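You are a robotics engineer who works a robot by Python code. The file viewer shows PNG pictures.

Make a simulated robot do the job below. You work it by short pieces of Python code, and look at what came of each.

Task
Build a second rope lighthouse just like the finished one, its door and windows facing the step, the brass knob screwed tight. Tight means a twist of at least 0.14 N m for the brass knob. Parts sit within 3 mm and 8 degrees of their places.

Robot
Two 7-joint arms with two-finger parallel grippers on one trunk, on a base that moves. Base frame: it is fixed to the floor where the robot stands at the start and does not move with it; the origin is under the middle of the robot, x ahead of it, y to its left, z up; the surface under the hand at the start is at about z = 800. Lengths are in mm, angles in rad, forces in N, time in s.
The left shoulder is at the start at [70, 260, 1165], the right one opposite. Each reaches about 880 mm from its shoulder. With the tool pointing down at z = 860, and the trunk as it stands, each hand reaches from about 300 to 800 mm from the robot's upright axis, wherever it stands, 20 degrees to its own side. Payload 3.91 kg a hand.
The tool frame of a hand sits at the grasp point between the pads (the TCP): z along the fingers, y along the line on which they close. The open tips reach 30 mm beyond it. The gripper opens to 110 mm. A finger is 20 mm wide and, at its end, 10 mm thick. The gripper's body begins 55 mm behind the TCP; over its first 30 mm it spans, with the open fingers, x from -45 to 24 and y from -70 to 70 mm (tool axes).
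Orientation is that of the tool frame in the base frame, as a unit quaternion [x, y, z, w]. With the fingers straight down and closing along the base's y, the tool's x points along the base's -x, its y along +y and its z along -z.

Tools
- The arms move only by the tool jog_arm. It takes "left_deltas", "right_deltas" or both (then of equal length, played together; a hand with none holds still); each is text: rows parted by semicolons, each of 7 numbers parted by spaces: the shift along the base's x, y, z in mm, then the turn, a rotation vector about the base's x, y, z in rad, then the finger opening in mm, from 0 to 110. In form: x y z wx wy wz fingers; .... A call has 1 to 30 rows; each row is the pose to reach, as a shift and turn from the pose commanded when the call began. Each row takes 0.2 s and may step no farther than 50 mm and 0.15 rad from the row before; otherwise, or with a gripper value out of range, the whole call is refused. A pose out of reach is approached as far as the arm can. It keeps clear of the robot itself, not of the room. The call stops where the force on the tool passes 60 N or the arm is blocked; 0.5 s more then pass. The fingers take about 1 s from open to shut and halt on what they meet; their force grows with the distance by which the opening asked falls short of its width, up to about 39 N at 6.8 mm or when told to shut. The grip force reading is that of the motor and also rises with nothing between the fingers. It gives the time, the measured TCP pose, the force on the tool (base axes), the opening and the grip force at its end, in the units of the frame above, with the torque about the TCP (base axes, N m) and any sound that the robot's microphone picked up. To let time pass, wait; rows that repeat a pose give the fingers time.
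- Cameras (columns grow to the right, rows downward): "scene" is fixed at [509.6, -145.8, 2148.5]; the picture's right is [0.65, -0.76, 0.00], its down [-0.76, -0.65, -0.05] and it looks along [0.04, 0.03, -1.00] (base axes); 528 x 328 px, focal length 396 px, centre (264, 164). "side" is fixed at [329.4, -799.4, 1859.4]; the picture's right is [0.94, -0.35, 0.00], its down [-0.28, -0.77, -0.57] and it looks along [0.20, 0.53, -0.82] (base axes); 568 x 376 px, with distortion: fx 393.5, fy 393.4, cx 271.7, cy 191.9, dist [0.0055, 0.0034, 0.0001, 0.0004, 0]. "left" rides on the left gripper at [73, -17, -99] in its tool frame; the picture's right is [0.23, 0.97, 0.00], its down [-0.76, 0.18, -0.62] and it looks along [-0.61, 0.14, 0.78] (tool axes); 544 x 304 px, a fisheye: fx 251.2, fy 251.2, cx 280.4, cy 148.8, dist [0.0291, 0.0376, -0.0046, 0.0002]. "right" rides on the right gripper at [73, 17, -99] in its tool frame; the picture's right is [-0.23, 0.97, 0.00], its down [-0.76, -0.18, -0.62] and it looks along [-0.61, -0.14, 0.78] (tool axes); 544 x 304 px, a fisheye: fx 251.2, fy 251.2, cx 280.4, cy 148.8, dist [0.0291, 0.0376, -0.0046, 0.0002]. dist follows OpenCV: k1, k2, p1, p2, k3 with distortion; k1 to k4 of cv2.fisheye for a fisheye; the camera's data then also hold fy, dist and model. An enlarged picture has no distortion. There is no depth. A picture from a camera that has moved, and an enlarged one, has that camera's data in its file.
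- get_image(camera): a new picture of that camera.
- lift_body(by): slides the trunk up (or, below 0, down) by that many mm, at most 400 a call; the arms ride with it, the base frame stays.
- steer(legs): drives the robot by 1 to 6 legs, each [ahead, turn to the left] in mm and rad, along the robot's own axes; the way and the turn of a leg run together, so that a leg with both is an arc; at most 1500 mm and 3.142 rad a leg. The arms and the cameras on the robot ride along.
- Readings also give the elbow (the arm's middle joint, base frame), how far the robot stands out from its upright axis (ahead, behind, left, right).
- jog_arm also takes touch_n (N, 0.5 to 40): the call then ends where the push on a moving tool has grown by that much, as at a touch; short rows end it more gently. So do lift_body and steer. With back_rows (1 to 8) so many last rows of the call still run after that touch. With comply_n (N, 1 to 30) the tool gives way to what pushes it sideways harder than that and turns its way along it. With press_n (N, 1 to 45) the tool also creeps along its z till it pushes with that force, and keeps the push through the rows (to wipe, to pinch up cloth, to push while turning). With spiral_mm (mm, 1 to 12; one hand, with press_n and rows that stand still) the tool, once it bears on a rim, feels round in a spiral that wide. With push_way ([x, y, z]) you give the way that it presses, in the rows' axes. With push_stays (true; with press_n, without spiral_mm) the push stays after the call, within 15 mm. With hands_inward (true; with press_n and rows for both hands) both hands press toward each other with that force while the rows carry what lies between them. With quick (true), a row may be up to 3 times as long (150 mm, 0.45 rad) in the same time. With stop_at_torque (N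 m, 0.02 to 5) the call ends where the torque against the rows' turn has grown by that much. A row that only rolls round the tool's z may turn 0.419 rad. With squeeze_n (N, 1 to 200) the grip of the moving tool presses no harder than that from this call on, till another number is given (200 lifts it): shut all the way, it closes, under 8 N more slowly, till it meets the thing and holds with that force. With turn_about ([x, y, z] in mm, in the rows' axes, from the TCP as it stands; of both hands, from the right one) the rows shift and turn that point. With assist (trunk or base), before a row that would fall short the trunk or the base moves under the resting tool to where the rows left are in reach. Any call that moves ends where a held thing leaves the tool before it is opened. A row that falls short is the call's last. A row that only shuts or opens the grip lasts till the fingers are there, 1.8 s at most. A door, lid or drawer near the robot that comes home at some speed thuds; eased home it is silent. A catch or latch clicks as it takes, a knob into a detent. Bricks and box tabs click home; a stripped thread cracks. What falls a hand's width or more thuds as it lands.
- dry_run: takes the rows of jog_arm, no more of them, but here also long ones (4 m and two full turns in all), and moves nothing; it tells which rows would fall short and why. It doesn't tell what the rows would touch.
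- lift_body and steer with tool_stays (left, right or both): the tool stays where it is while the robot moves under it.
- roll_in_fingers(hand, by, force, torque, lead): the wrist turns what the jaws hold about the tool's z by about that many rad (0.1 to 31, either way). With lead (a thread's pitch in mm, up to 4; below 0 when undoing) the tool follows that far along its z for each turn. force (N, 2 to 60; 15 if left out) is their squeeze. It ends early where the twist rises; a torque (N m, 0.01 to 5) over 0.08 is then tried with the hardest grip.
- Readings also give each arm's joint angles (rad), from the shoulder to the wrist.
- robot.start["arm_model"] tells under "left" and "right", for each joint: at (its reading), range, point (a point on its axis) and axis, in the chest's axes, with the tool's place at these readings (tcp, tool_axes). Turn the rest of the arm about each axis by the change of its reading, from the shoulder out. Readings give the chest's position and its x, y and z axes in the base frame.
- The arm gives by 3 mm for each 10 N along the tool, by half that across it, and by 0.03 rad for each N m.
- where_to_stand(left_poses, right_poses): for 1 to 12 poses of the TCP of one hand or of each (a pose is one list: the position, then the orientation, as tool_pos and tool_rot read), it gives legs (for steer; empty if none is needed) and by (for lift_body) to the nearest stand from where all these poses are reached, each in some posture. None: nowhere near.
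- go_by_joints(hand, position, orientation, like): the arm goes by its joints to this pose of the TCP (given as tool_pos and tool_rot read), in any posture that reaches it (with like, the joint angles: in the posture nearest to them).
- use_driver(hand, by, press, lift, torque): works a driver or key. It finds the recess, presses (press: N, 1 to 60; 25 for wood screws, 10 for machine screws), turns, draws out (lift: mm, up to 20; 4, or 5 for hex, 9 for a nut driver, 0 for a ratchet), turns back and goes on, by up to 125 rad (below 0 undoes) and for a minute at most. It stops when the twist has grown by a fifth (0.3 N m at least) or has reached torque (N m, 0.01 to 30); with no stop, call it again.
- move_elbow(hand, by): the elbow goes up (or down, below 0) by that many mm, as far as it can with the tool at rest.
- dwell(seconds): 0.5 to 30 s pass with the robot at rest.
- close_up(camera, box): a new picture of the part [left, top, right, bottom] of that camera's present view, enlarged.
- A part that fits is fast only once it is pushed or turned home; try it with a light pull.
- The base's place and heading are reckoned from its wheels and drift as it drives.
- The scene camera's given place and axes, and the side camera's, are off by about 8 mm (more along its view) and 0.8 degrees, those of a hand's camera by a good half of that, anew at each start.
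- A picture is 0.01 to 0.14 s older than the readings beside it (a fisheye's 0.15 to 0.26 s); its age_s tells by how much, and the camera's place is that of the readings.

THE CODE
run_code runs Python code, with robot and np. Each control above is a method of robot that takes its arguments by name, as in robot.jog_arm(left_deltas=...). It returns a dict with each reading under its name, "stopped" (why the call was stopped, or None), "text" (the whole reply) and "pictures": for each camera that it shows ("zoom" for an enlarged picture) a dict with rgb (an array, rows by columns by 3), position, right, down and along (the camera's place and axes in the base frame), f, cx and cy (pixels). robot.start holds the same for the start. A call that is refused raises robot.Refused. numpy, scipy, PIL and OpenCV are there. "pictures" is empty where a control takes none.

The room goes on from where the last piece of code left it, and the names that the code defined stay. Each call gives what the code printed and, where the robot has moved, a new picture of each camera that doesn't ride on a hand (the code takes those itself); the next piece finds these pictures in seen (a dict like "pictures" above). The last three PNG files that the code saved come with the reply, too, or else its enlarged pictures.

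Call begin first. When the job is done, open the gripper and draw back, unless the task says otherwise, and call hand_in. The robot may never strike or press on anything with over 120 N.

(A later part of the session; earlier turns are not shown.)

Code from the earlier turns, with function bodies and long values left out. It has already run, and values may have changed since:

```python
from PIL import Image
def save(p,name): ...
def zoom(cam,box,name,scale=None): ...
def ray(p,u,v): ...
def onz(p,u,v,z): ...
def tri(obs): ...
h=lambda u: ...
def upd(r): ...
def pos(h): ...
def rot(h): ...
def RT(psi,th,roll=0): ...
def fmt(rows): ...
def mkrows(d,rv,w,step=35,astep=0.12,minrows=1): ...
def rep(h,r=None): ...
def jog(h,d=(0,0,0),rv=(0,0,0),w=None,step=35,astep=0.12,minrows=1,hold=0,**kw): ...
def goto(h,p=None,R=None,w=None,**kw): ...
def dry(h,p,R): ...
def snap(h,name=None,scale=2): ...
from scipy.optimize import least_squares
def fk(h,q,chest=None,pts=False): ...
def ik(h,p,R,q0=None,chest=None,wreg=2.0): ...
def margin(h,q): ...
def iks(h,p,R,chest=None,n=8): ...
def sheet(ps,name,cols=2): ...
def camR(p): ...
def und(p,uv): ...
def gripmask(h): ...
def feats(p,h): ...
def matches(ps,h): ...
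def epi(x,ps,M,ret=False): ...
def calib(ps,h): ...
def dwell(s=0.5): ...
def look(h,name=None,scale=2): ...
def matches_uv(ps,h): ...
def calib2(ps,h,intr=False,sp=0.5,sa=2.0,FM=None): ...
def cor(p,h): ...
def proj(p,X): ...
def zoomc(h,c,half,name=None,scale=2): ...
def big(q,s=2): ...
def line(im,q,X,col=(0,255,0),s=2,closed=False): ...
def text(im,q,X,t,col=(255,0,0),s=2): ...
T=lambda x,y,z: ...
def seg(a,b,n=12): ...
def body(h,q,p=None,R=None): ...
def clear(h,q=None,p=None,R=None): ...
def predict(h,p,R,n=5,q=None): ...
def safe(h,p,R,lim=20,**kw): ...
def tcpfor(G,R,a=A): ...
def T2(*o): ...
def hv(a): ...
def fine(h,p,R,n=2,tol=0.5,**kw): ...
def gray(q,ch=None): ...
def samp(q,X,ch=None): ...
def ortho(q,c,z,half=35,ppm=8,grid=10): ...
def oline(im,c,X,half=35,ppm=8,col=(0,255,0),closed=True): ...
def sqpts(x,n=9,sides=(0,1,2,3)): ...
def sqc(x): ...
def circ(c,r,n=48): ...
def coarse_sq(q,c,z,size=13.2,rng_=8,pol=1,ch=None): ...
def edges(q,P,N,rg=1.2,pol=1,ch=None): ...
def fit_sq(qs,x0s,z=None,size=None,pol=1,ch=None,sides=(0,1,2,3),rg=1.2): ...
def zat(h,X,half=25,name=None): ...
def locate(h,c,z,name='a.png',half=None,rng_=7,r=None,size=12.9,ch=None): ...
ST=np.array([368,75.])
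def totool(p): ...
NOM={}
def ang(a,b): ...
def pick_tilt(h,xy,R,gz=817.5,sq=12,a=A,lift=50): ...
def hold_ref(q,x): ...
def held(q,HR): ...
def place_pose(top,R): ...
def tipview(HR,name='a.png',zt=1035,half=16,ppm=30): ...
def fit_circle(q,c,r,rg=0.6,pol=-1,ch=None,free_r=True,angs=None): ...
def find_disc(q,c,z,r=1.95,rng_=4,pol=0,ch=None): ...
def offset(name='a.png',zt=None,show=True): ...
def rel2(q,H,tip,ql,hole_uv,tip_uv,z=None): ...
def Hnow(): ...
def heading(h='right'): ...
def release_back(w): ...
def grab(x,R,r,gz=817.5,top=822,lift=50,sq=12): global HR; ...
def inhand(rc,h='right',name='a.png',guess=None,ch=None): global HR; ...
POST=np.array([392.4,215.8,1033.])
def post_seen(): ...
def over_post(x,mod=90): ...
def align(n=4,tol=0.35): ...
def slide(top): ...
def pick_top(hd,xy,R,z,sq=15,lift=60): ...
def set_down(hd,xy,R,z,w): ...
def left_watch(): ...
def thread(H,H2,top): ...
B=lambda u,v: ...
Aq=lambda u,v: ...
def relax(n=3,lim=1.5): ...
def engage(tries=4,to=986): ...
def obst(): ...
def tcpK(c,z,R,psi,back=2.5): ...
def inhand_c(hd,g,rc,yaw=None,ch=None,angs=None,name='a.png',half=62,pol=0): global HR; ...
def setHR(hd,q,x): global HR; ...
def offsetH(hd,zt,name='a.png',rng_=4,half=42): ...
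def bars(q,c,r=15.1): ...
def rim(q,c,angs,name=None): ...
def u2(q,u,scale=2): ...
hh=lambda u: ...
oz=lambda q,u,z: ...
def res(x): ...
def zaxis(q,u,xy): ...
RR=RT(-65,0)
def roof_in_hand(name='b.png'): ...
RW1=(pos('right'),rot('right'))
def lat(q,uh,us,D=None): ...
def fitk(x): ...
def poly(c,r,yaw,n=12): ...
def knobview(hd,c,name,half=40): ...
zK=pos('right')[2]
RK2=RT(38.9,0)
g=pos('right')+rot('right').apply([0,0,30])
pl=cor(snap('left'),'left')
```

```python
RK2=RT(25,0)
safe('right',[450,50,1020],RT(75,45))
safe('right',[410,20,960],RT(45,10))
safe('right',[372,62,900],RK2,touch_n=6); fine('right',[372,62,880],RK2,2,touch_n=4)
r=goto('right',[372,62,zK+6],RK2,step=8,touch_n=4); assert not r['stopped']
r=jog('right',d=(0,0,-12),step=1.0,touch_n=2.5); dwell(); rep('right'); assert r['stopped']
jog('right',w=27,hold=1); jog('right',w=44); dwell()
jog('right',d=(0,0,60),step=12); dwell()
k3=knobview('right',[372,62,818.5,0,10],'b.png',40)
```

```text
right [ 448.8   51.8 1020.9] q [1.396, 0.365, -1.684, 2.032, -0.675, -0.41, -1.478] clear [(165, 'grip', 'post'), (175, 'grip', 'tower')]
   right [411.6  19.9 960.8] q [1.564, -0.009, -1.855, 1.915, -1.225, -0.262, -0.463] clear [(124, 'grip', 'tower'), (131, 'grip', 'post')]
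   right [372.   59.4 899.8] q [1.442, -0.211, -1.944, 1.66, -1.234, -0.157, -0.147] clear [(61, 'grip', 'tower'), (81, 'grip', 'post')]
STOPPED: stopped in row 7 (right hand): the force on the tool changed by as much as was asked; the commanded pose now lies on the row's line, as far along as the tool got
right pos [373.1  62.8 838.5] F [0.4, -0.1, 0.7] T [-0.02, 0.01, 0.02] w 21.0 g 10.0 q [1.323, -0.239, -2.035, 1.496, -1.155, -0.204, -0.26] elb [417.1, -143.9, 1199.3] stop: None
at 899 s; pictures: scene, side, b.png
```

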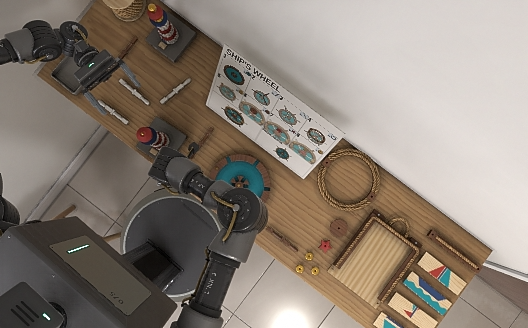

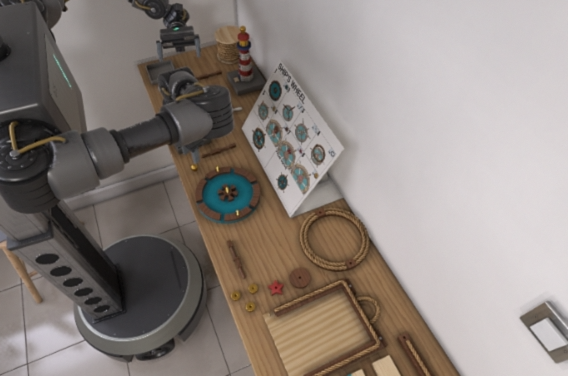

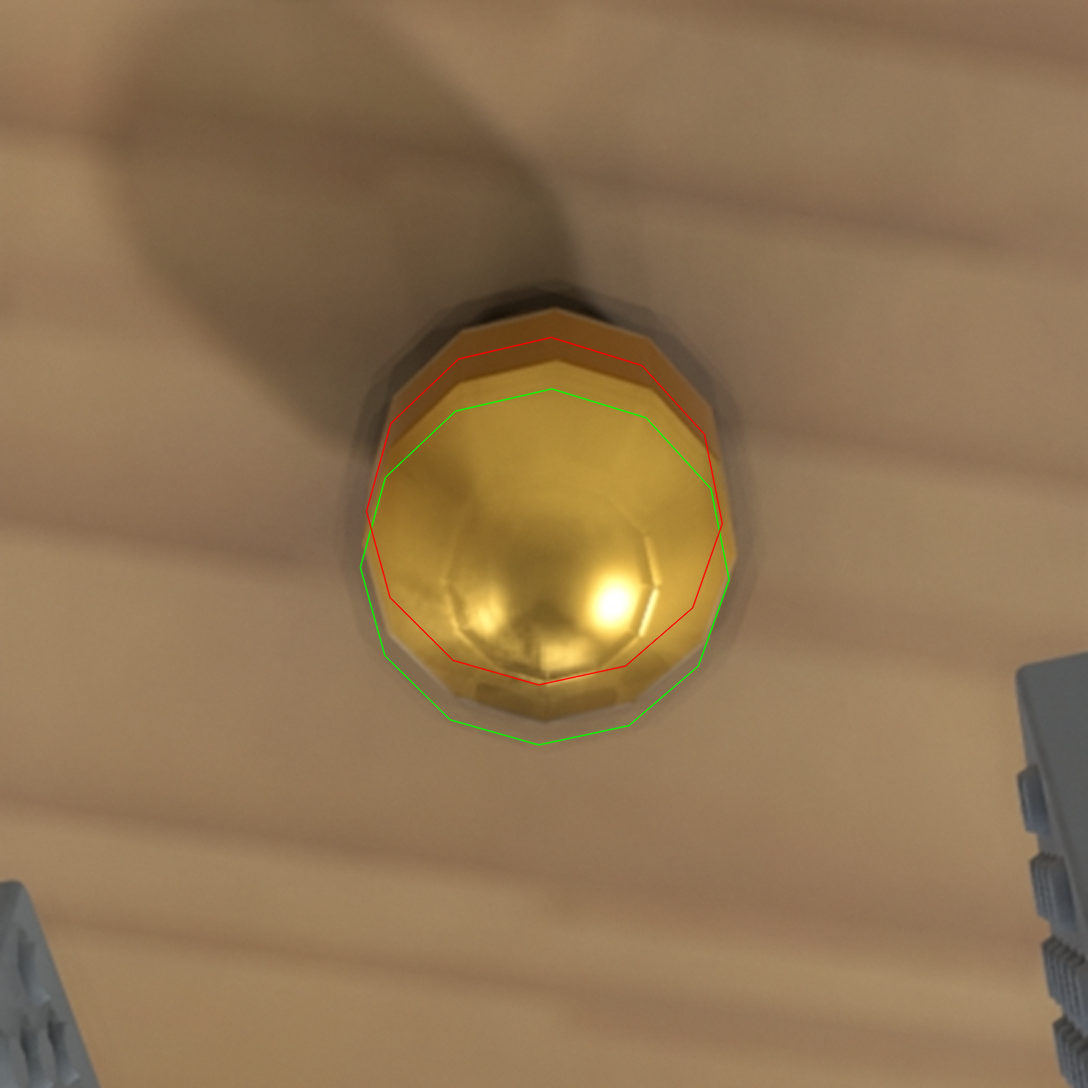

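```python
safe('right',[420,-60,980],RT(45,15),w=110)
safe('right',[460,-250,980],RT(70,45))
safe('left',[450,330,1100],RT(-85,45))
safe('left',[460,250,1115],RT(-65,10),w=44)
for p in [[450,90,1100],[400,62,1000],[373,62,885]]:
    print(p,dry('left',p,RR)[:200],predict('left',p,RR))
```

```text
SHORT 3.4 0.005 time: 900.0
left_tool_pos: [435.9, 334.3, 1074.2]
left_tool_rot: [-0.456, 0.542, -0.454, -0.54]
left_force: [-0.2, 0.3, 0.1]
left_wrist_torque: [0.03, -0.02, -0.01]
left_width: 109.8
left_grasp_force: 0.1
left_joint angles: [1.168, 1.211, -1.686, 1.583, -0.211, 1.346, -2.286]
left_elbow: [218.5, 603
   right [416.8 -59.  980.6] q [1.625, 0.223, -1.911, 2.15, -1.141, -0.365, -0.494] clear [(208, 'grip', 'tower'), (213, 'grip', 'post')]
SHORT 3.3 0.008 time: 901.7
left_tool_pos: [436.6, 333.8, 1073.7]
left_tool_rot: [-0.456, 0.542, -0.454, -0.54]
left_force: [0.4, -0.6, 0.3]
left_wrist_torque: [0.02, 0.01, -0.03]
left_width: 109.8
left_grasp_force: 0.1
left_joint angles: [1.169, 1.215, -1.682, 1.588, -0.213, 1.344, -2.283]
left_elbow: [216.9, 605.
   right [ 460.1 -251.7  982.8] q [1.368, 1.14, -1.824, 2.065, -0.48, 0.03, -2.005] clear [(196, 'grip', 'table'), (209, 'grip', 'board')]
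   left [ 448.3  330.2 1099.5] q [1.696, 1.292, -1.754, 1.983, -0.883, 0.536, -2.192] clear [(35, 'upper', 'lwall'), (45, 'fore', 'lwall')]
   left [ 459.6  249.4 1117.7] q [1.951, 0.782, -1.822, 2.166, -1.272, 0.187, -1.3] clear [(129, 'grip', 'post'), (146, 'upper', 'lwall')]
[450, 90, 1100] every row is in reach ([(123, 'grip', 'post'), (128, 'grip', 'post'), (137, 'grip', 'post')], array([ 1.9 ,  0.25, -1.8 ,  1.99, -1.31,  0.23, -0.97]))
[400, 62, 1000] every row is in reach ([(73, 'grip', 'post'), (76, 'grip', 'post'), (85, 'grip', 'post')], array([ 1.69,  0.13, -1.87,  2.06, -1.26, -0.03, -0.8 ]))
[373, 62, 885] every row is in reach ([(21, 'grip', 'post'), (38, 'neck', 'post'), (41, 'grip', 'post')], array([ 1.43,  0.1 , -2.  ,  1.95, -1.21, -0.29, -0.88]))
at 908 s; pictures: scene, side
```

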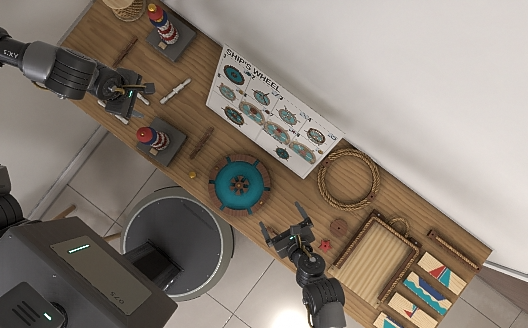

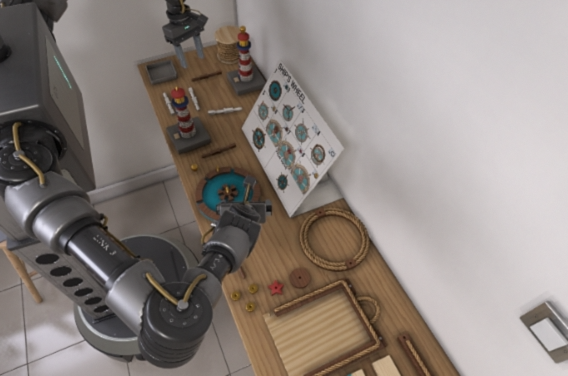

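```python
safe('left',[450,70,1100],RR)
safe('left',[385,58,1000],RR)
print(predict('left',[372,61,838],RR))
safe('left',[372,61,885],RR,touch_n=6); fine('left',[372,61,878],RR,2,touch_n=4); rep('left')
k3=knobview('left',[372,61,819.5,0,10],'b.png',40)
```

```text
left [ 451.    70.4 1099.2] q [1.963, 0.176, -1.899, 1.958, -1.185, 0.269, -0.935] clear [(160, 'grip', 'post'), (178, 'neck', 'post')]
SHORT 4.1 0.004 time: 911.8
left_tool_pos: [386.7, 61.6, 998.9]
left_tool_rot: [0.843, -0.539, 0.0, -0.001]
left_force: [-0.2, 0.2, 0.0]
left_wrist_torque: [0.02, 0.0, 0.0]
left_width: 43.7
left_grasp_force: 0.0
left_joint angles: [1.775, 0.082, -1.984, 2.108, -1.131, -0.019, -0.726]
left_elbow: [442.5, 263.0, 1366
   left [386.7  61.6 998.9] q [1.775, 0.082, -1.984, 2.108, -1.131, -0.019, -0.726] clear [(99, 'grip', 'post'), (117, 'grip', 'tower')]
([(75, 'grip', 'tower'), (81, 'grip', 'tower'), (86, 'fore', 'post')], array([ 1.43,  0.03, -2.19,  1.85, -1.  , -0.3 , -0.92]))
   left [371.7  59.5 885.7] q [1.52, 0.035, -2.121, 1.96, -1.073, -0.25, -0.827] clear [(77, 'grip', 'tower'), (93, 'neck', 'tower')]
SHORT 3.7 0.005 time: 919.5
left_tool_pos: [375.7, 61.4, 878.3]
left_tool_rot: [0.843, -0.538, -0.001, -0.002]
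left_force: [-0.2, -2.1, 0.3]
left_wrist_torque: [0.0, -0.02, -0.04]
left_width: 43.7
left_grasp_force: 0.1
left_joint angles: [1.504, 0.042, -2.131, 1.941, -1.065, -0.257, -0.855]
left_elbow: [445.0, 249.
left pos [375.7  61.4 878.3] F [0.2, 0.3, 0.9] T [0.01, 0.01, -0.02] w 43.7 g 0.1 q [1.504, 0.042, -2.129, 1.941, -1.065, -0.257, -0.855] elb [445.0, 249.9, 1262.1] stop: None
at 920 s; pictures: scene, side, b.png
```

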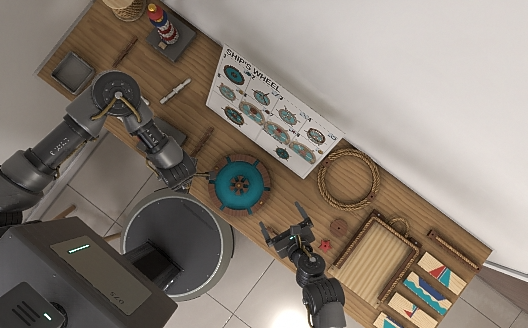

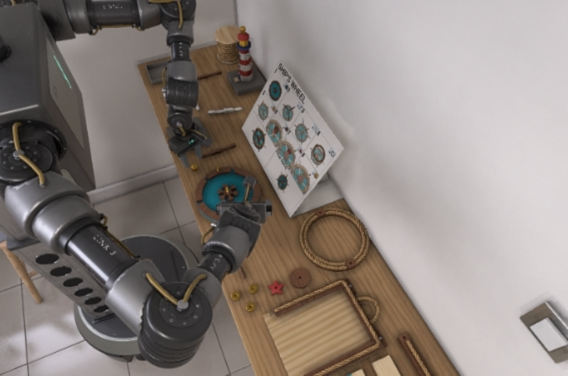

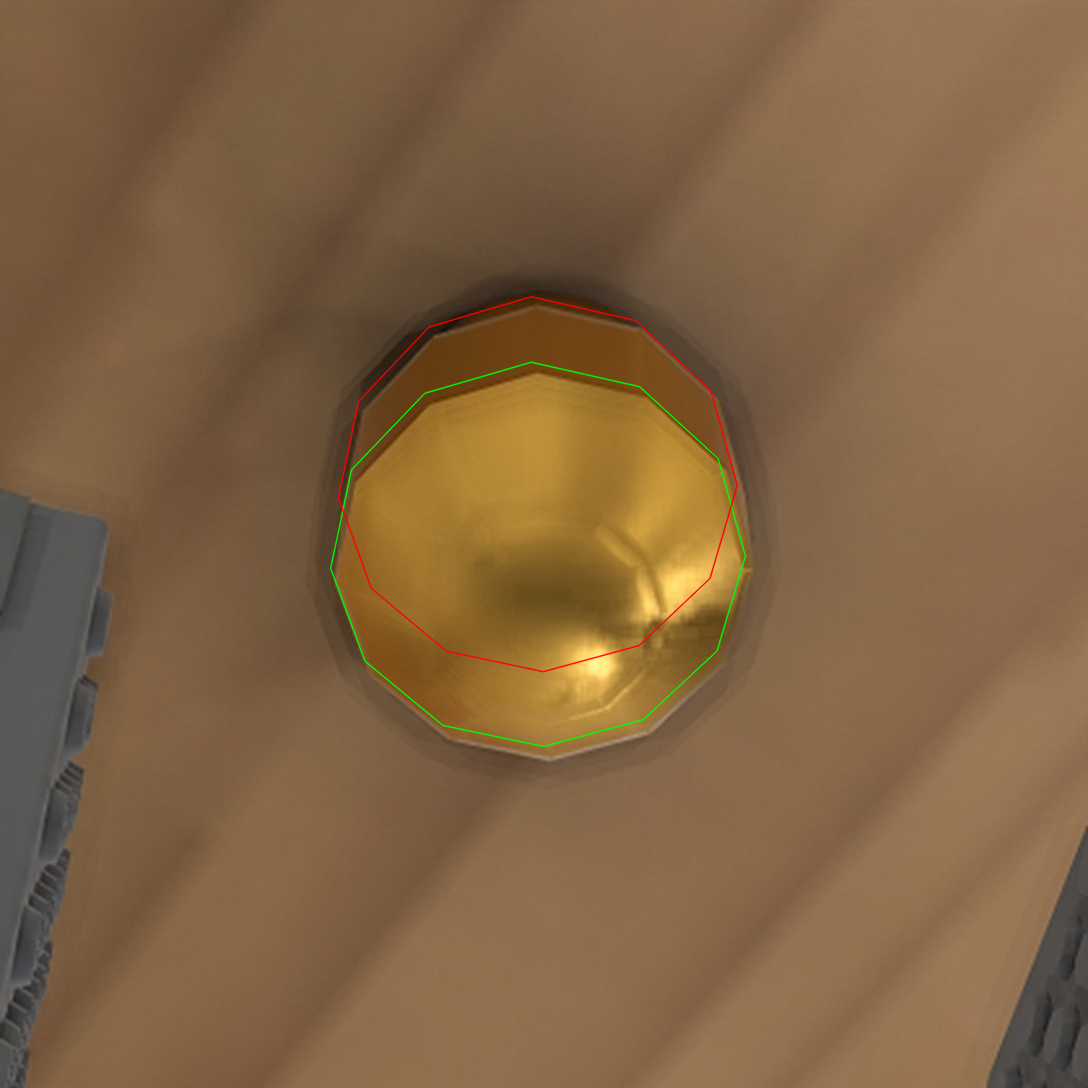

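```python
def fit_knob(q,x,rg=1.5,free_z=False):
    x=np.array(x,float)  # x,y,z,yaw
    for it,g_ in enumerate([rg,0.6,0.35]):
        P=[];N=[];K=[]
        v=x[:3]-q['position']; v[2]=0; v/=np.linalg.norm(v)
        for i in range(12):
            a=x[3]+15+30*i; n=hv(a); t=hv(a+90); d=n@v
            if abs(d)<0.3: continue
            dz=0 if d>0 else -8.7
            for s_ in [-1.8,-0.6,0.6,1.8]:
                P.append(x[:3]+[0,0,dz]+n*10.625+t*s_); N.append(n); K.append((i,dz))
        P=np.array(P);N=np.array(N); E,g=edges(q,P,N,g_,-1,(0.5,0.5,-1.4))
        o=q['position']; D=E-o
        def f(y):
            z=(y[2] if free_z else x[2]); out=[]
            for d_,(i,dz) in zip(D,K):
                X=o+d_*(z+dz-o[2])/d_[2]; out.append((X-[y[0],y[1],0])@hv(y[3]+15+30*i)-10.625)
            return np.r_[out,0.01*(y[2]-x[2])]
        s=least_squares(f,x,loss='cauchy',f_scale=0.1); x=s.x
    return x,float(np.median(np.abs(s.fun)))
def see_knob(x,name=None,hd='left',half=55,rg=2.5):
    dwell(); p=cor(snap(hd),hd); q=zoomc(hd,proj(p,x[:3])[0],half)
    y,e=fit_knob(q,x,rg)
    if name:
        im=big(q); line(im,q,poly(y,11,y[3])); line(im,q,poly(y[:3]-[0,0,8.7],11,y[3]),(255,0,0)); Image.fromarray(im).save(name)
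    # pixel of the centre in the full picture (free of pose noise)
    cam=camR(p).T@(y[:3]-q['position']) 
    print('knob',y.round(2),'e %.3f'%e,'cam',cam.round(2),'tool',rot(hd).inv().apply(y[:3]-pos(hd)).round(2))
    return y,q,p
r=goto('left',[371.5,61.6,850],RR,step=8,touch_n=4); assert not r['stopped']
r=goto('left',[371.5,61.6,838],RR,step=4,touch_n=3); fine('left',[371.5,61.6,838],RR,2); rep('left')
KL,q,p=see_knob([371.5,61.6,819.5,10],'b.png')
```

```text
SHORT 3.7 0.006 time: 921.6
left_tool_pos: [368.3, 61.1, 848.3]
left_tool_rot: [0.843, -0.537, 0.003, 0.0]
left_force: [0.0, 0.0, -0.7]
left_wrist_torque: [0.01, -0.01, 0.01]
left_width: 43.7
left_grasp_force: 0.0
left_joint angles: [1.436, 0.031, -2.176, 1.885, -1.019, -0.314, -0.897]
left_elbow: [446.1, 245.3, 12
left pos [371.1  61.7 835.3] F [-0.6, 0.0, 0.3] T [0.02, -0.02, 0.01] w 43.7 g 0.0 q [1.412, 0.033, -2.187, 1.847, -1.002, -0.316, -0.939] elb [440.8, 249.0, 1229.4] stop: None
knob [371.74  61.01 819.5    9.85] e 0.053 cam [ -1.17 -14.75 134.67] tool [ 0.9 -0.3 15.9]
at 926 s; pictures: scene, side, b.png
```

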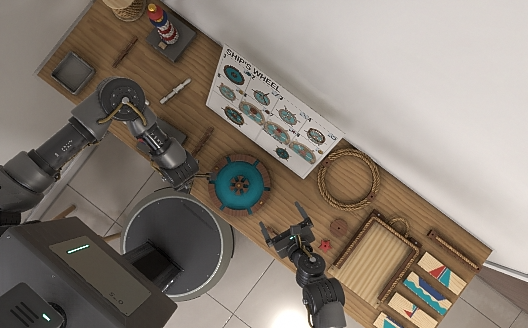

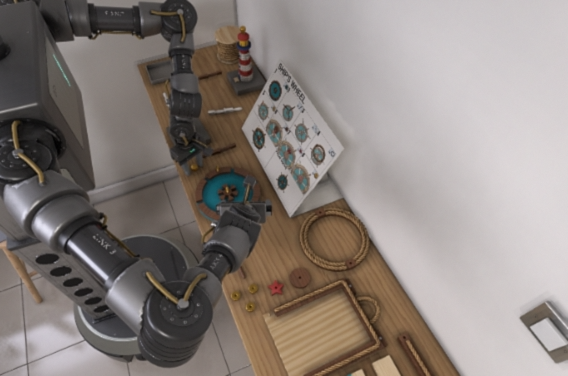

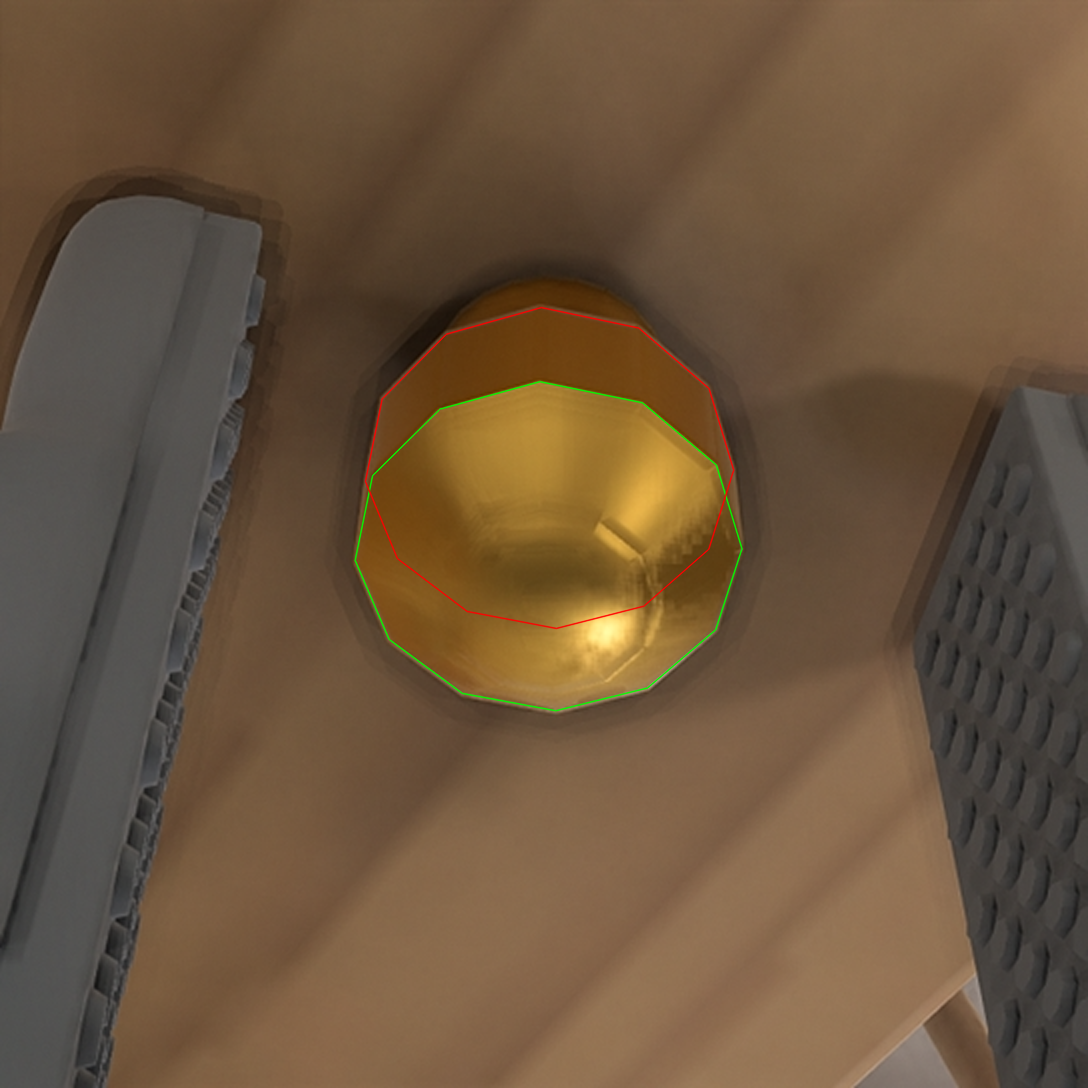

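```python
NL=cor(NOM['left'],'left')
def in_tool(y,q,p,zt):
    c=camR(p).T@(y[:3]-q['position']); d=camR(NL)@c; return (NL['position']+d*(zt-NL['position'][2])/d[2])
obs=[(0,in_tool(KL,q,p,16))]; a=0
for da in [60,-60,-60,60]:
    jog('left',rv=(0,0,np.radians(da)),astep=0.14,hold=1); a+=da
    y,q,p=see_knob(KL); obs.append((a,in_tool(y,q,p,16))); print(a,obs[-1][1].round(2),pos('left'),clear('left')[:1])
def f(x): 
    o=[]
    for a,t in obs:
        th=np.radians(a); o+=list(t[:2]-x[:2]-np.array([[np.cos(th),-np.sin(th)],[np.sin(th),np.cos(th)]])@x[2:4])
    return o
s=least_squares(f,[0,0,0,0]); print(s.x.round(2),np.round(s.fun,2))
```

```text
knob [373.11  61.38 819.5   10.08] e 0.094 cam [  0.88 -16.91 132.93] tool [ 1.91 -0.18 16.1 ]
60 [ 3.54 -0.89 16.  ] [371.2  61.4 835.6] [(57, 'grip', 'tower')]
knob [372.86  62.14 819.5   10.32] e 0.141 cam [ -1.45 -14.76 134.35] tool [ 0.17 -2.06 16.  ]
0 [ 0.35 -2.56 16.  ] [370.9  61.4 835.5] [(76, 'grip', 'tower')]
knob [ 3.7036e+02  6.2470e+01  8.1950e+02 -4.4000e-01] e 0.136 cam [  1.62 -12.91 137.67] tool [-1.54  1.03 16.7 ]
-60 [-1.49  1.02 16.  ] [370.3  60.6 836.2] [(76, 'grip', 'tower')]
knob [373.88  61.95 819.5   16.04] e 0.122 cam [ -2.07 -15.78 135.96] tool [ 0.61 -3.21 17.  ]
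0 [ 1.18 -3.35 16.  ] [370.7  61.2 836.5] [(69, 'fore', 'post')]
[ 1.63  1.07 -1.05 -3.35] [-0.21  0.01 -0.47  0.62 -0.23 -0.28  0.31  0.71  0.6  -1.07]
at 936 s; pictures: scene, side, 1504_zoom.png, 1508_zoom.png, 1512_zoom.png
```

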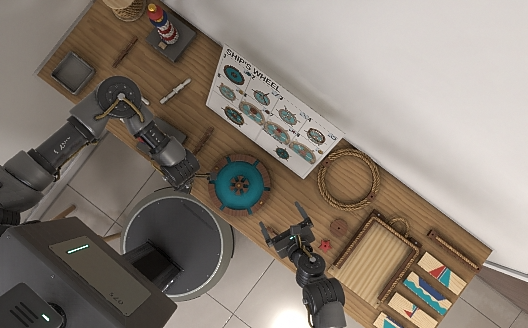

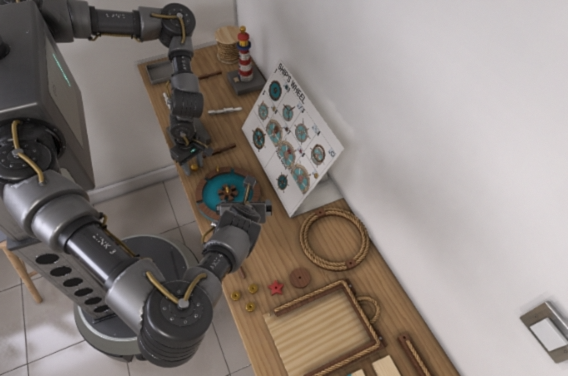

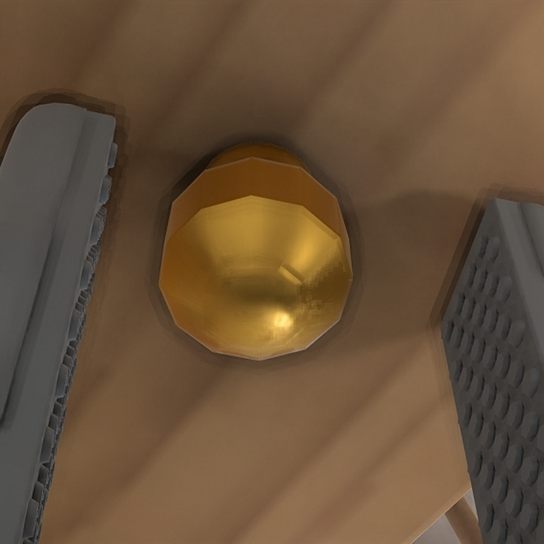

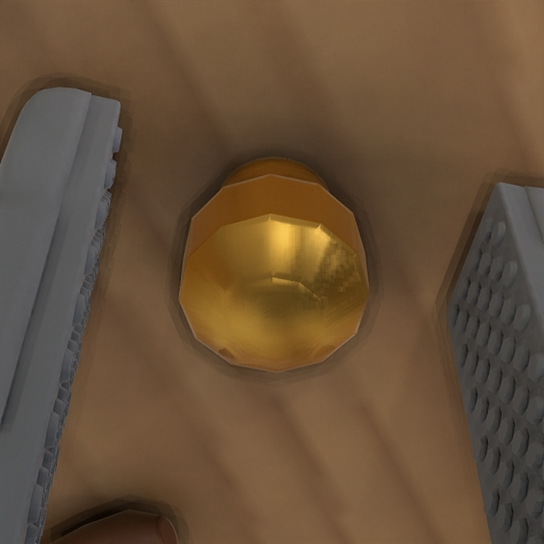

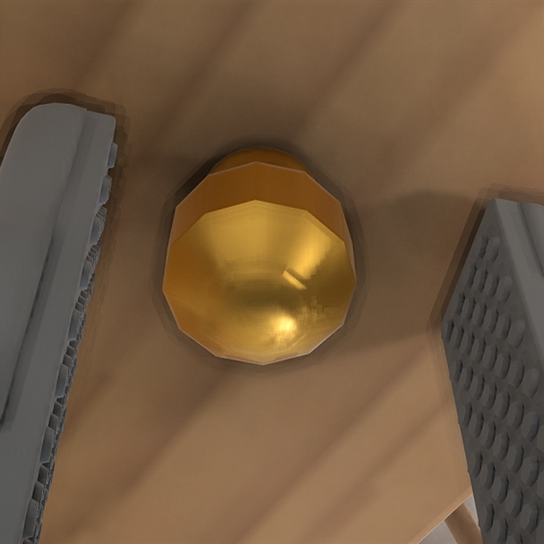

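```python
def see_knob(x,name=None,hd='left',half=55,R_=3):
    dwell(); p=cor(snap(hd),hd); q=zoomc(hd,proj(p,x[:3])[0],half); best=None
    for dx in np.arange(-R_,R_+.1,1.5):
        for dy in np.arange(-R_,R_+.1,1.5):
            y,e=fit_knob(q,np.array(x)+[dx,dy,0,0],1.0)
            P=np.array([y[:3]+[0,0,0 if hv(y[3]+15+30*i)@(y[:3]-q['position'])>0 else -8.7]+hv(y[3]+15+30*i)*10.625 for i in range(12)]); N=np.array([hv(y[3]+15+30*i) for i in range(12)])
            sc=np.mean(samp(q,P-0.3*N,(0.5,0.5,-1.4))-samp(q,P+0.3*N,(0.5,0.5,-1.4)))
            if best is None or sc>best[0]: best=(sc,y,e)
    sc,y,e=best
    if name:
        im=big(q); line(im,q,poly(y,11,y[3])); line(im,q,poly(y[:3]-[0,0,8.7],11,y[3]),(255,0,0)); Image.fromarray(im).save(name)
    return y,q,p
y,q,p=see_knob(KL,'b.png'); print(y, in_tool(y,q,p,16), pos('left'))
def pix_tool(q,p,u,zt):
    o,d=ray(q,*hh(u)); d=camR(NL)@(camR(p).T@d); return NL['position']+d*(zt-NL['position'][2])/d[2]
print(NL['position'])
```

```text
[372.30099813  62.62945447 819.5          7.61089085] [-0.19750181 -2.21467869 16.        ] [370.7  61.2 836.6]
[ 72.09491888 -17.74896132 -98.4380525 ]
at 937 s; pictures: scene, side, b.png
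```

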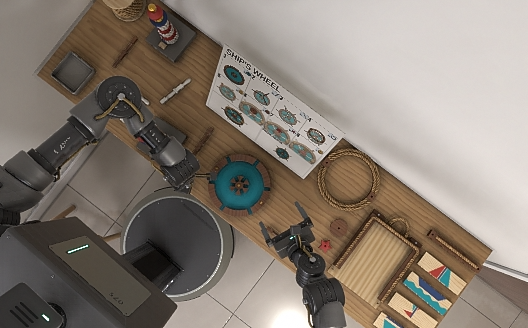

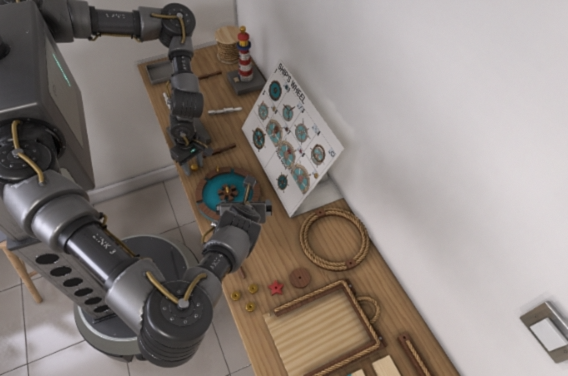

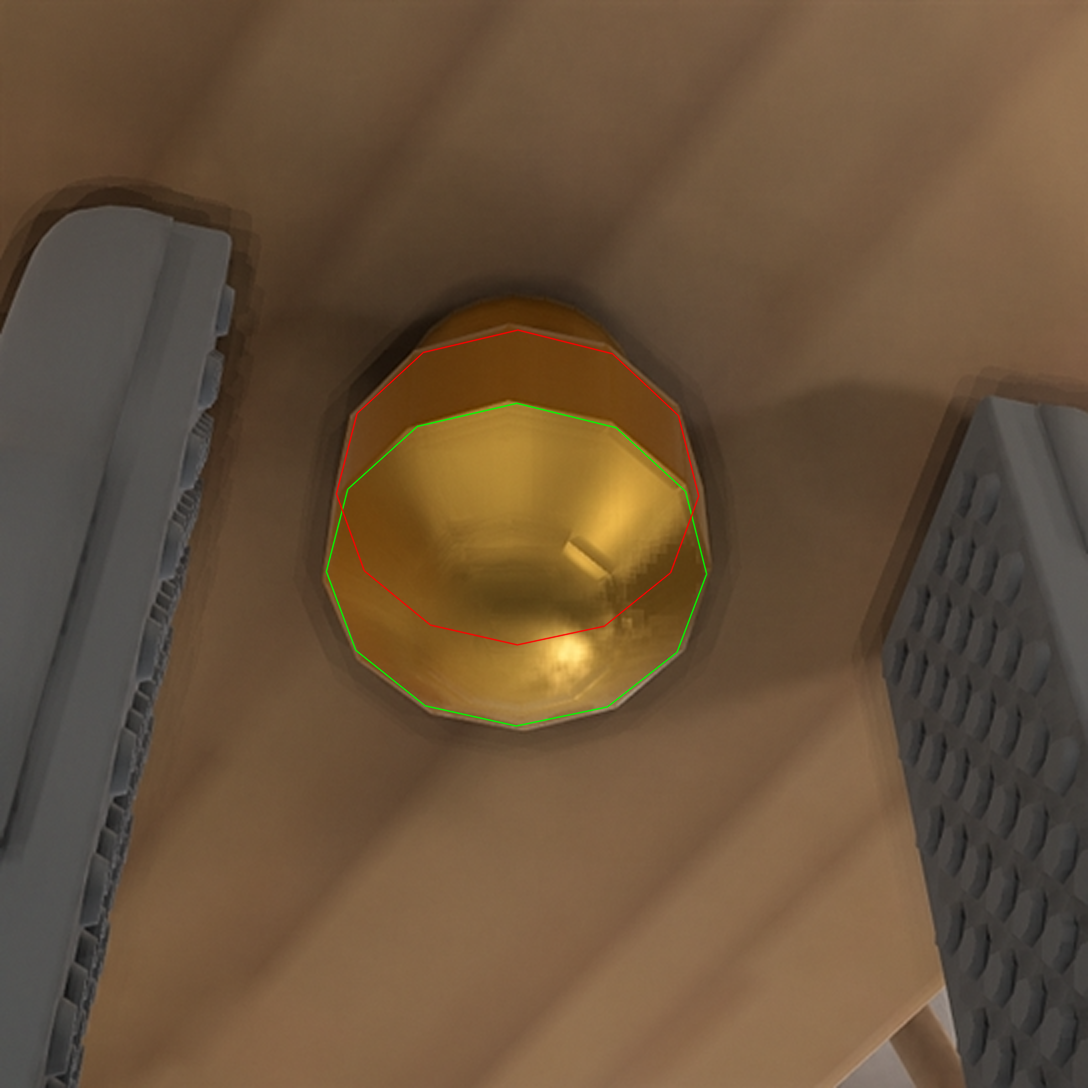

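```python
for u in [(232,233),(992,397),(882,652)]: print(pix_tool(q,p,u,30).round(2))
tv=[(510,401),(612,422),(686,485),(712,568),(685,650),(615,708),(523,730),(428,712),(355,658),(323,580),(342,494),(411,428)]
for zt in [13,15,17]:
    V=np.array([pix_tool(q,p,u,zt) for u in tv]); c=V.mean(0); print(zt,c.round(2),np.linalg.norm(V-c,axis=1).mean().round(3),(np.degrees(np.arctan2(*(V-c)[:,1::-1].T))%30).mean().round(1))
y2,e=fit_knob(q,y,0.6,True); print(y2,e,pos('left')[2]-y2[2], in_tool(y2,q,p,15))
```

```text
[  9.98 -21.52  30.  ]
[ 9.83 25.13 30.  ]
[-9.66 24.54 30.  ]
13 [ 1.6  -2.56 13.  ] 10.847 15.3
15 [ 0.34 -2.29 15.  ] 11.041 15.3
17 [-0.93 -2.01 17.  ] 11.236 15.3
[372.66706216  62.16342027 820.43411063  10.00698091] 0.0366342826411401 16.165889368185276 [ 0.42542656 -2.36038283 15.        ]
at 937 s; pictures: none, as the robot has not moved
```

```python
AX=np.array([0.1,1.7])
def knob_tool(x,name='b.png'):
    y,q,p=see_knob(x); 
    for i in range(2): y,e=fit_knob(q,y,0.6,True)
    im=big(q); line(im,q,poly(y,11,y[3])); line(im,q,poly(y[:3]-[0,0,8.7],11,y[3]),(255,0,0)); Image.fromarray(im).save(name)
    t=NL['position']+camR(NL)@(camR(p).T@(y[:3]-q['position']))
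    print('knob',y.round(2),'e %.3f'%e,'in tool',t.round(2),'off axis',(t[:2]-AX).round(2),'yaw rel',round((y[3]-heading('left')-15+15)%30-15,1),'pos',pos('left'))
    return y,t
y,t=knob_tool(KL)
for i in range(3):
    d=rot('left').apply([*(t[:2]-AX),0]); d[2]=(16.6-t[2])
    if np.linalg.norm(d[:2])<0.3: break
    jog('left',d=d,hold=2); y,t=knob_tool(y)
```

```text
knob [372.66  62.14 820.46   9.95] e 0.037 in tool [-0.38 -2.16 16.28] off axis [-0.48 -3.86] yaw rel 0.0 pos [370.7  61.2 836.6]
knob [372.12  62.02 819.19   9.98] e 0.025 in tool [ 0.52  1.9  17.21] off axis [0.42 0.2 ] yaw rel 0.1 pos [374.1  64.  837.8]
knob [372.12  61.89 818.93  10.11] e 0.040 in tool [ 0.34  1.87 15.95] off axis [0.24 0.17] yaw rel 0.2 pos [374.3  65.1 835.7]
at 940 s; pictures: scene, side, b.png
```

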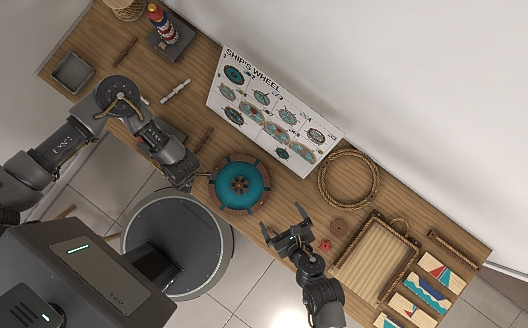

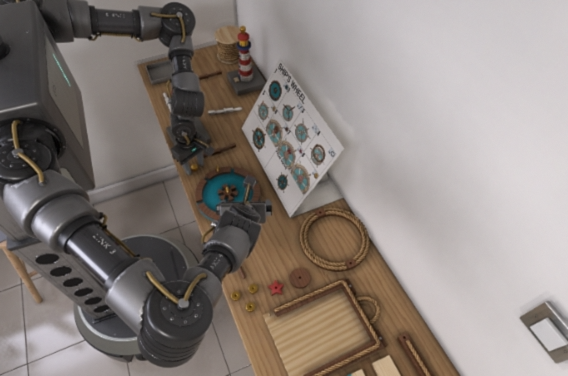

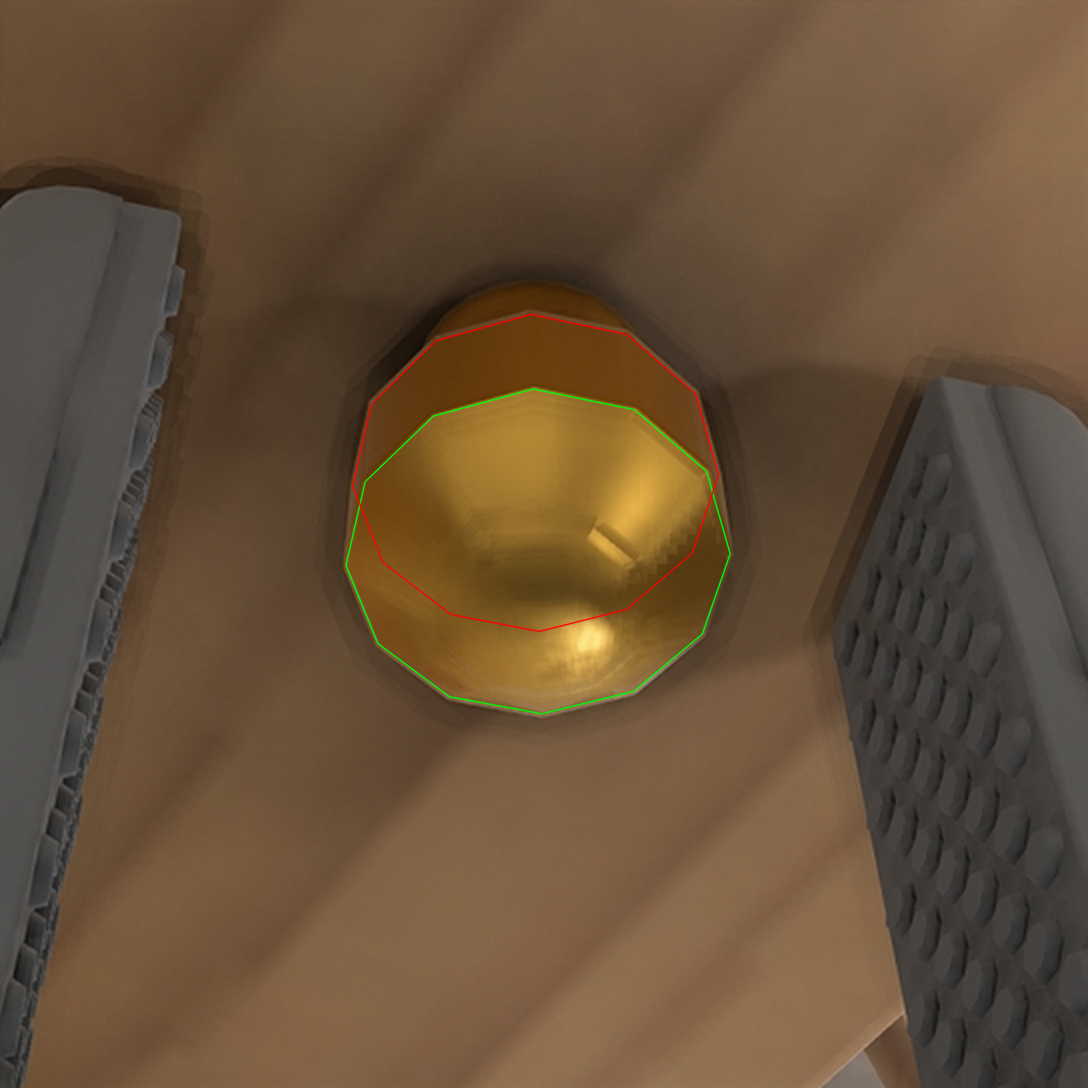

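```python
d=rot('left').apply([0.5,0.1,0]); jog('left',d=(d[0],d[1],0.8),hold=2)
jog('left',w=0,squeeze_n=15); dwell(); rep('left')
jog('left',d=(0,0,60),step=10); dwell(); rep('left')
safe('left',[385,58,1000],RR,step=20)
safe('left',[392,70,1100],RR,step=20)
safe('left',[391.3,216,1100],RR,step=15)
safe('right',[420,-60,1030],RT(80,65))
safe('right',*RW1)
fine('left',[391.3,216,1082],RR,2,touch_n=3); rep('left')
pr=cor(snap('right'),'right'); qr1=zoomc('right',proj(pr,[POST[0],POST[1],1040])[0],36,'a.png')
```

```text
left pos [374.6  62.2 837.1] F [0.6, 0.4, 0.1] T [0.0, 0.01, -0.04] w 21.1 g 14.2 q [1.335, 0.086, -2.063, 1.82, -1.126, -0.351, -0.993] elb [434.4, 268.1, 1201.9] stop: None
left pos [375.2  63.3 896.5] F [-0.7, 0.4, -0.7] T [0.02, 0.0, 0.02] w 21.1 g 13.8 q [1.47, 0.093, -2.005, 1.974, -1.194, -0.265, -0.853] elb [447.2, 269.1, 1251.7] stop: None
   left [ 383.4   57.2 1001.8] q [1.719, 0.098, -1.906, 2.108, -1.22, -0.035, -0.728] clear [(103, 'grip', 'post'), (120, 'grip', 'tower')]
   left [ 393.6   69.7 1098.3] q [1.967, 0.164, -1.84, 2.166, -1.19, 0.218, -0.717] clear [(151, 'grip', 'post'), (173, 'neck', 'post')]
   left [ 390.1  214.8 1102.1] q [2.025, 0.572, -1.932, 2.379, -1.227, 0.188, -0.929] clear [(114, 'grip', 'post'), (121, 'neck', 'post')]
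   right [ 418.7  -60.7 1029.4] q [1.206, 0.834, -1.747, 2.192, -0.197, -0.131, -2.009] clear [(216, 'grip', 'table'), (222, 'grip', 'board')]
   right [ 379.8   84.5 1050.1] q [1.082, 0.478, -1.696, 2.128, -0.065, -0.283, -2.086] clear [(177, 'grip', 'post'), (178, 'grip', 'tower')]
left pos [ 392.1  215.5 1082.3] F [0.2, 0.0, -0.8] T [-0.02, 0.01, 0.0] w 21.1 g 14.1 q [1.97, 0.567, -1.95, 2.367, -1.225, 0.127, -0.949] elb [384.9, 440.1, 1426.3] stop: None
at 957 s; pictures: scene, side, a.png
```

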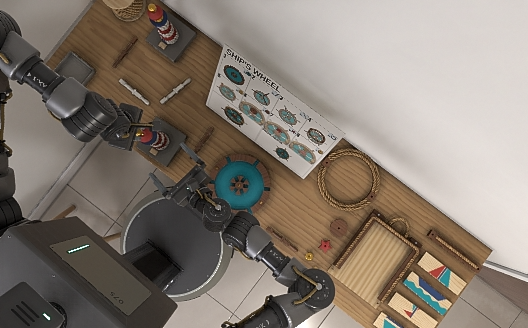

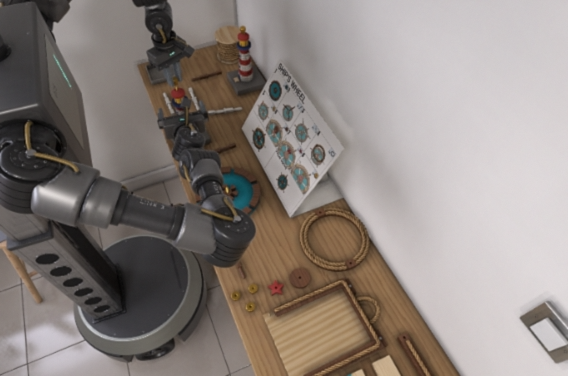

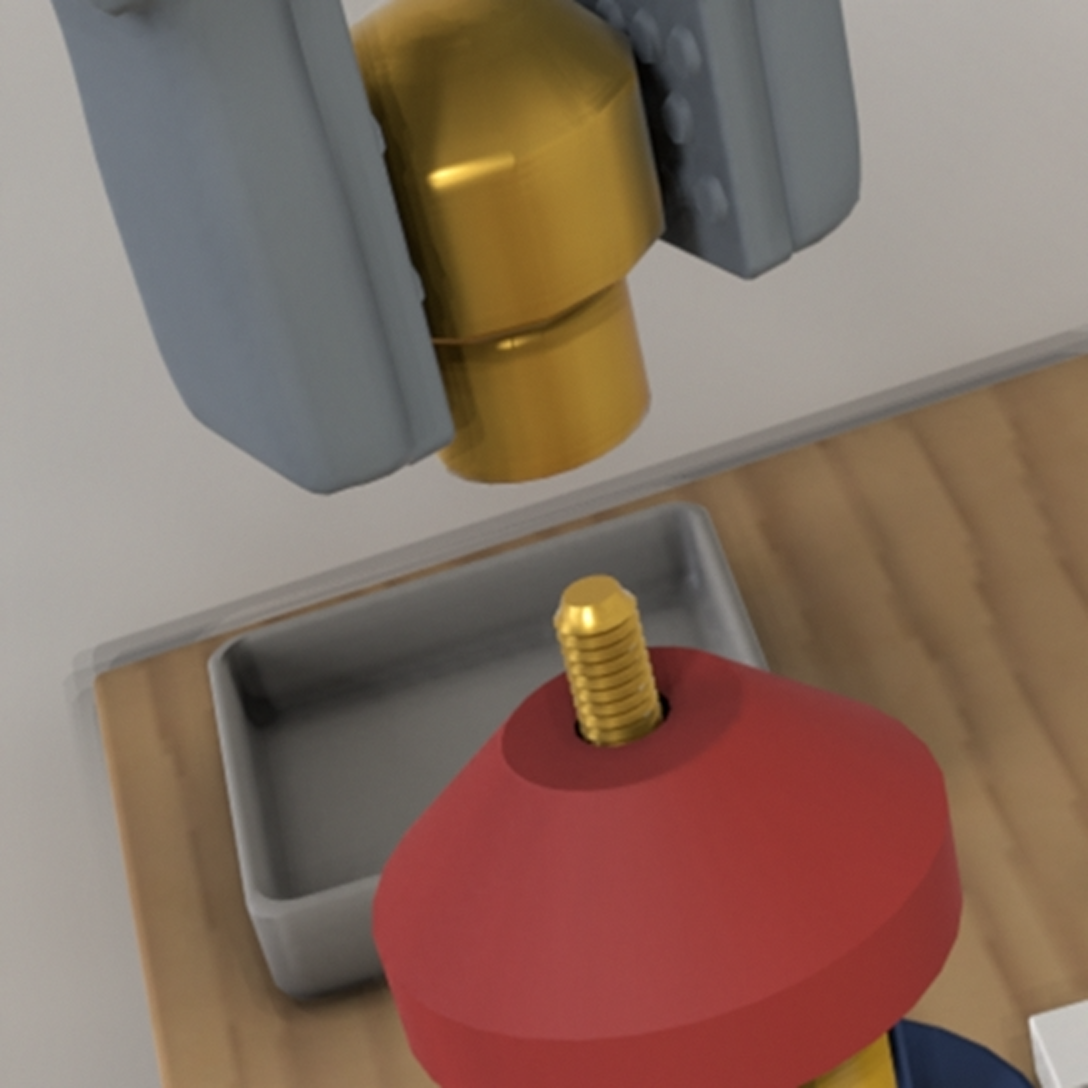

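```python
def roll(hd,deg,d=(0,0,0),astep=0.14,**kw):
    return jog(hd,d=d,rv=(0,0,np.radians(deg)),astep=astep,**kw)
print(robot.dry_run(left_deltas=fmt(mkrows((0,0,0),(0,0,np.pi*0.999),0,50,0.15)))['text'][:300])
print(robot.dry_run(left_deltas=fmt(mkrows((0,0,-15),(0,0,-np.radians(110)),0,50,0.15)))['text'][:300])
print(lat(qr1,(545,425),(594,592)))
roll('left',90); roll('left',90); dwell(); rep('left'); print(heading('left'))
pr=cor(snap('right'),'right'); qr1b=zoomc('right',proj(pr,[POST[0],POST[1],1040])[0],36,'a.png')
```

```text
every row is in reach
every row is in reach
(array([-0.9999034 ,  0.01389966]), np.float64(0.5677830863921057))
left pos [ 392.3  216.1 1082.5] F [0.4, 0.0, -0.7] T [0.01, 0.01, -0.01] w 21.1 g 14.0 q [1.99, 0.567, -1.983, 2.37, -1.196, 0.115, 2.185] elb [381.1, 440.1, 1428.8] stop: None
114.74998899052535
at 963 s; pictures: scene, side, a.png
```

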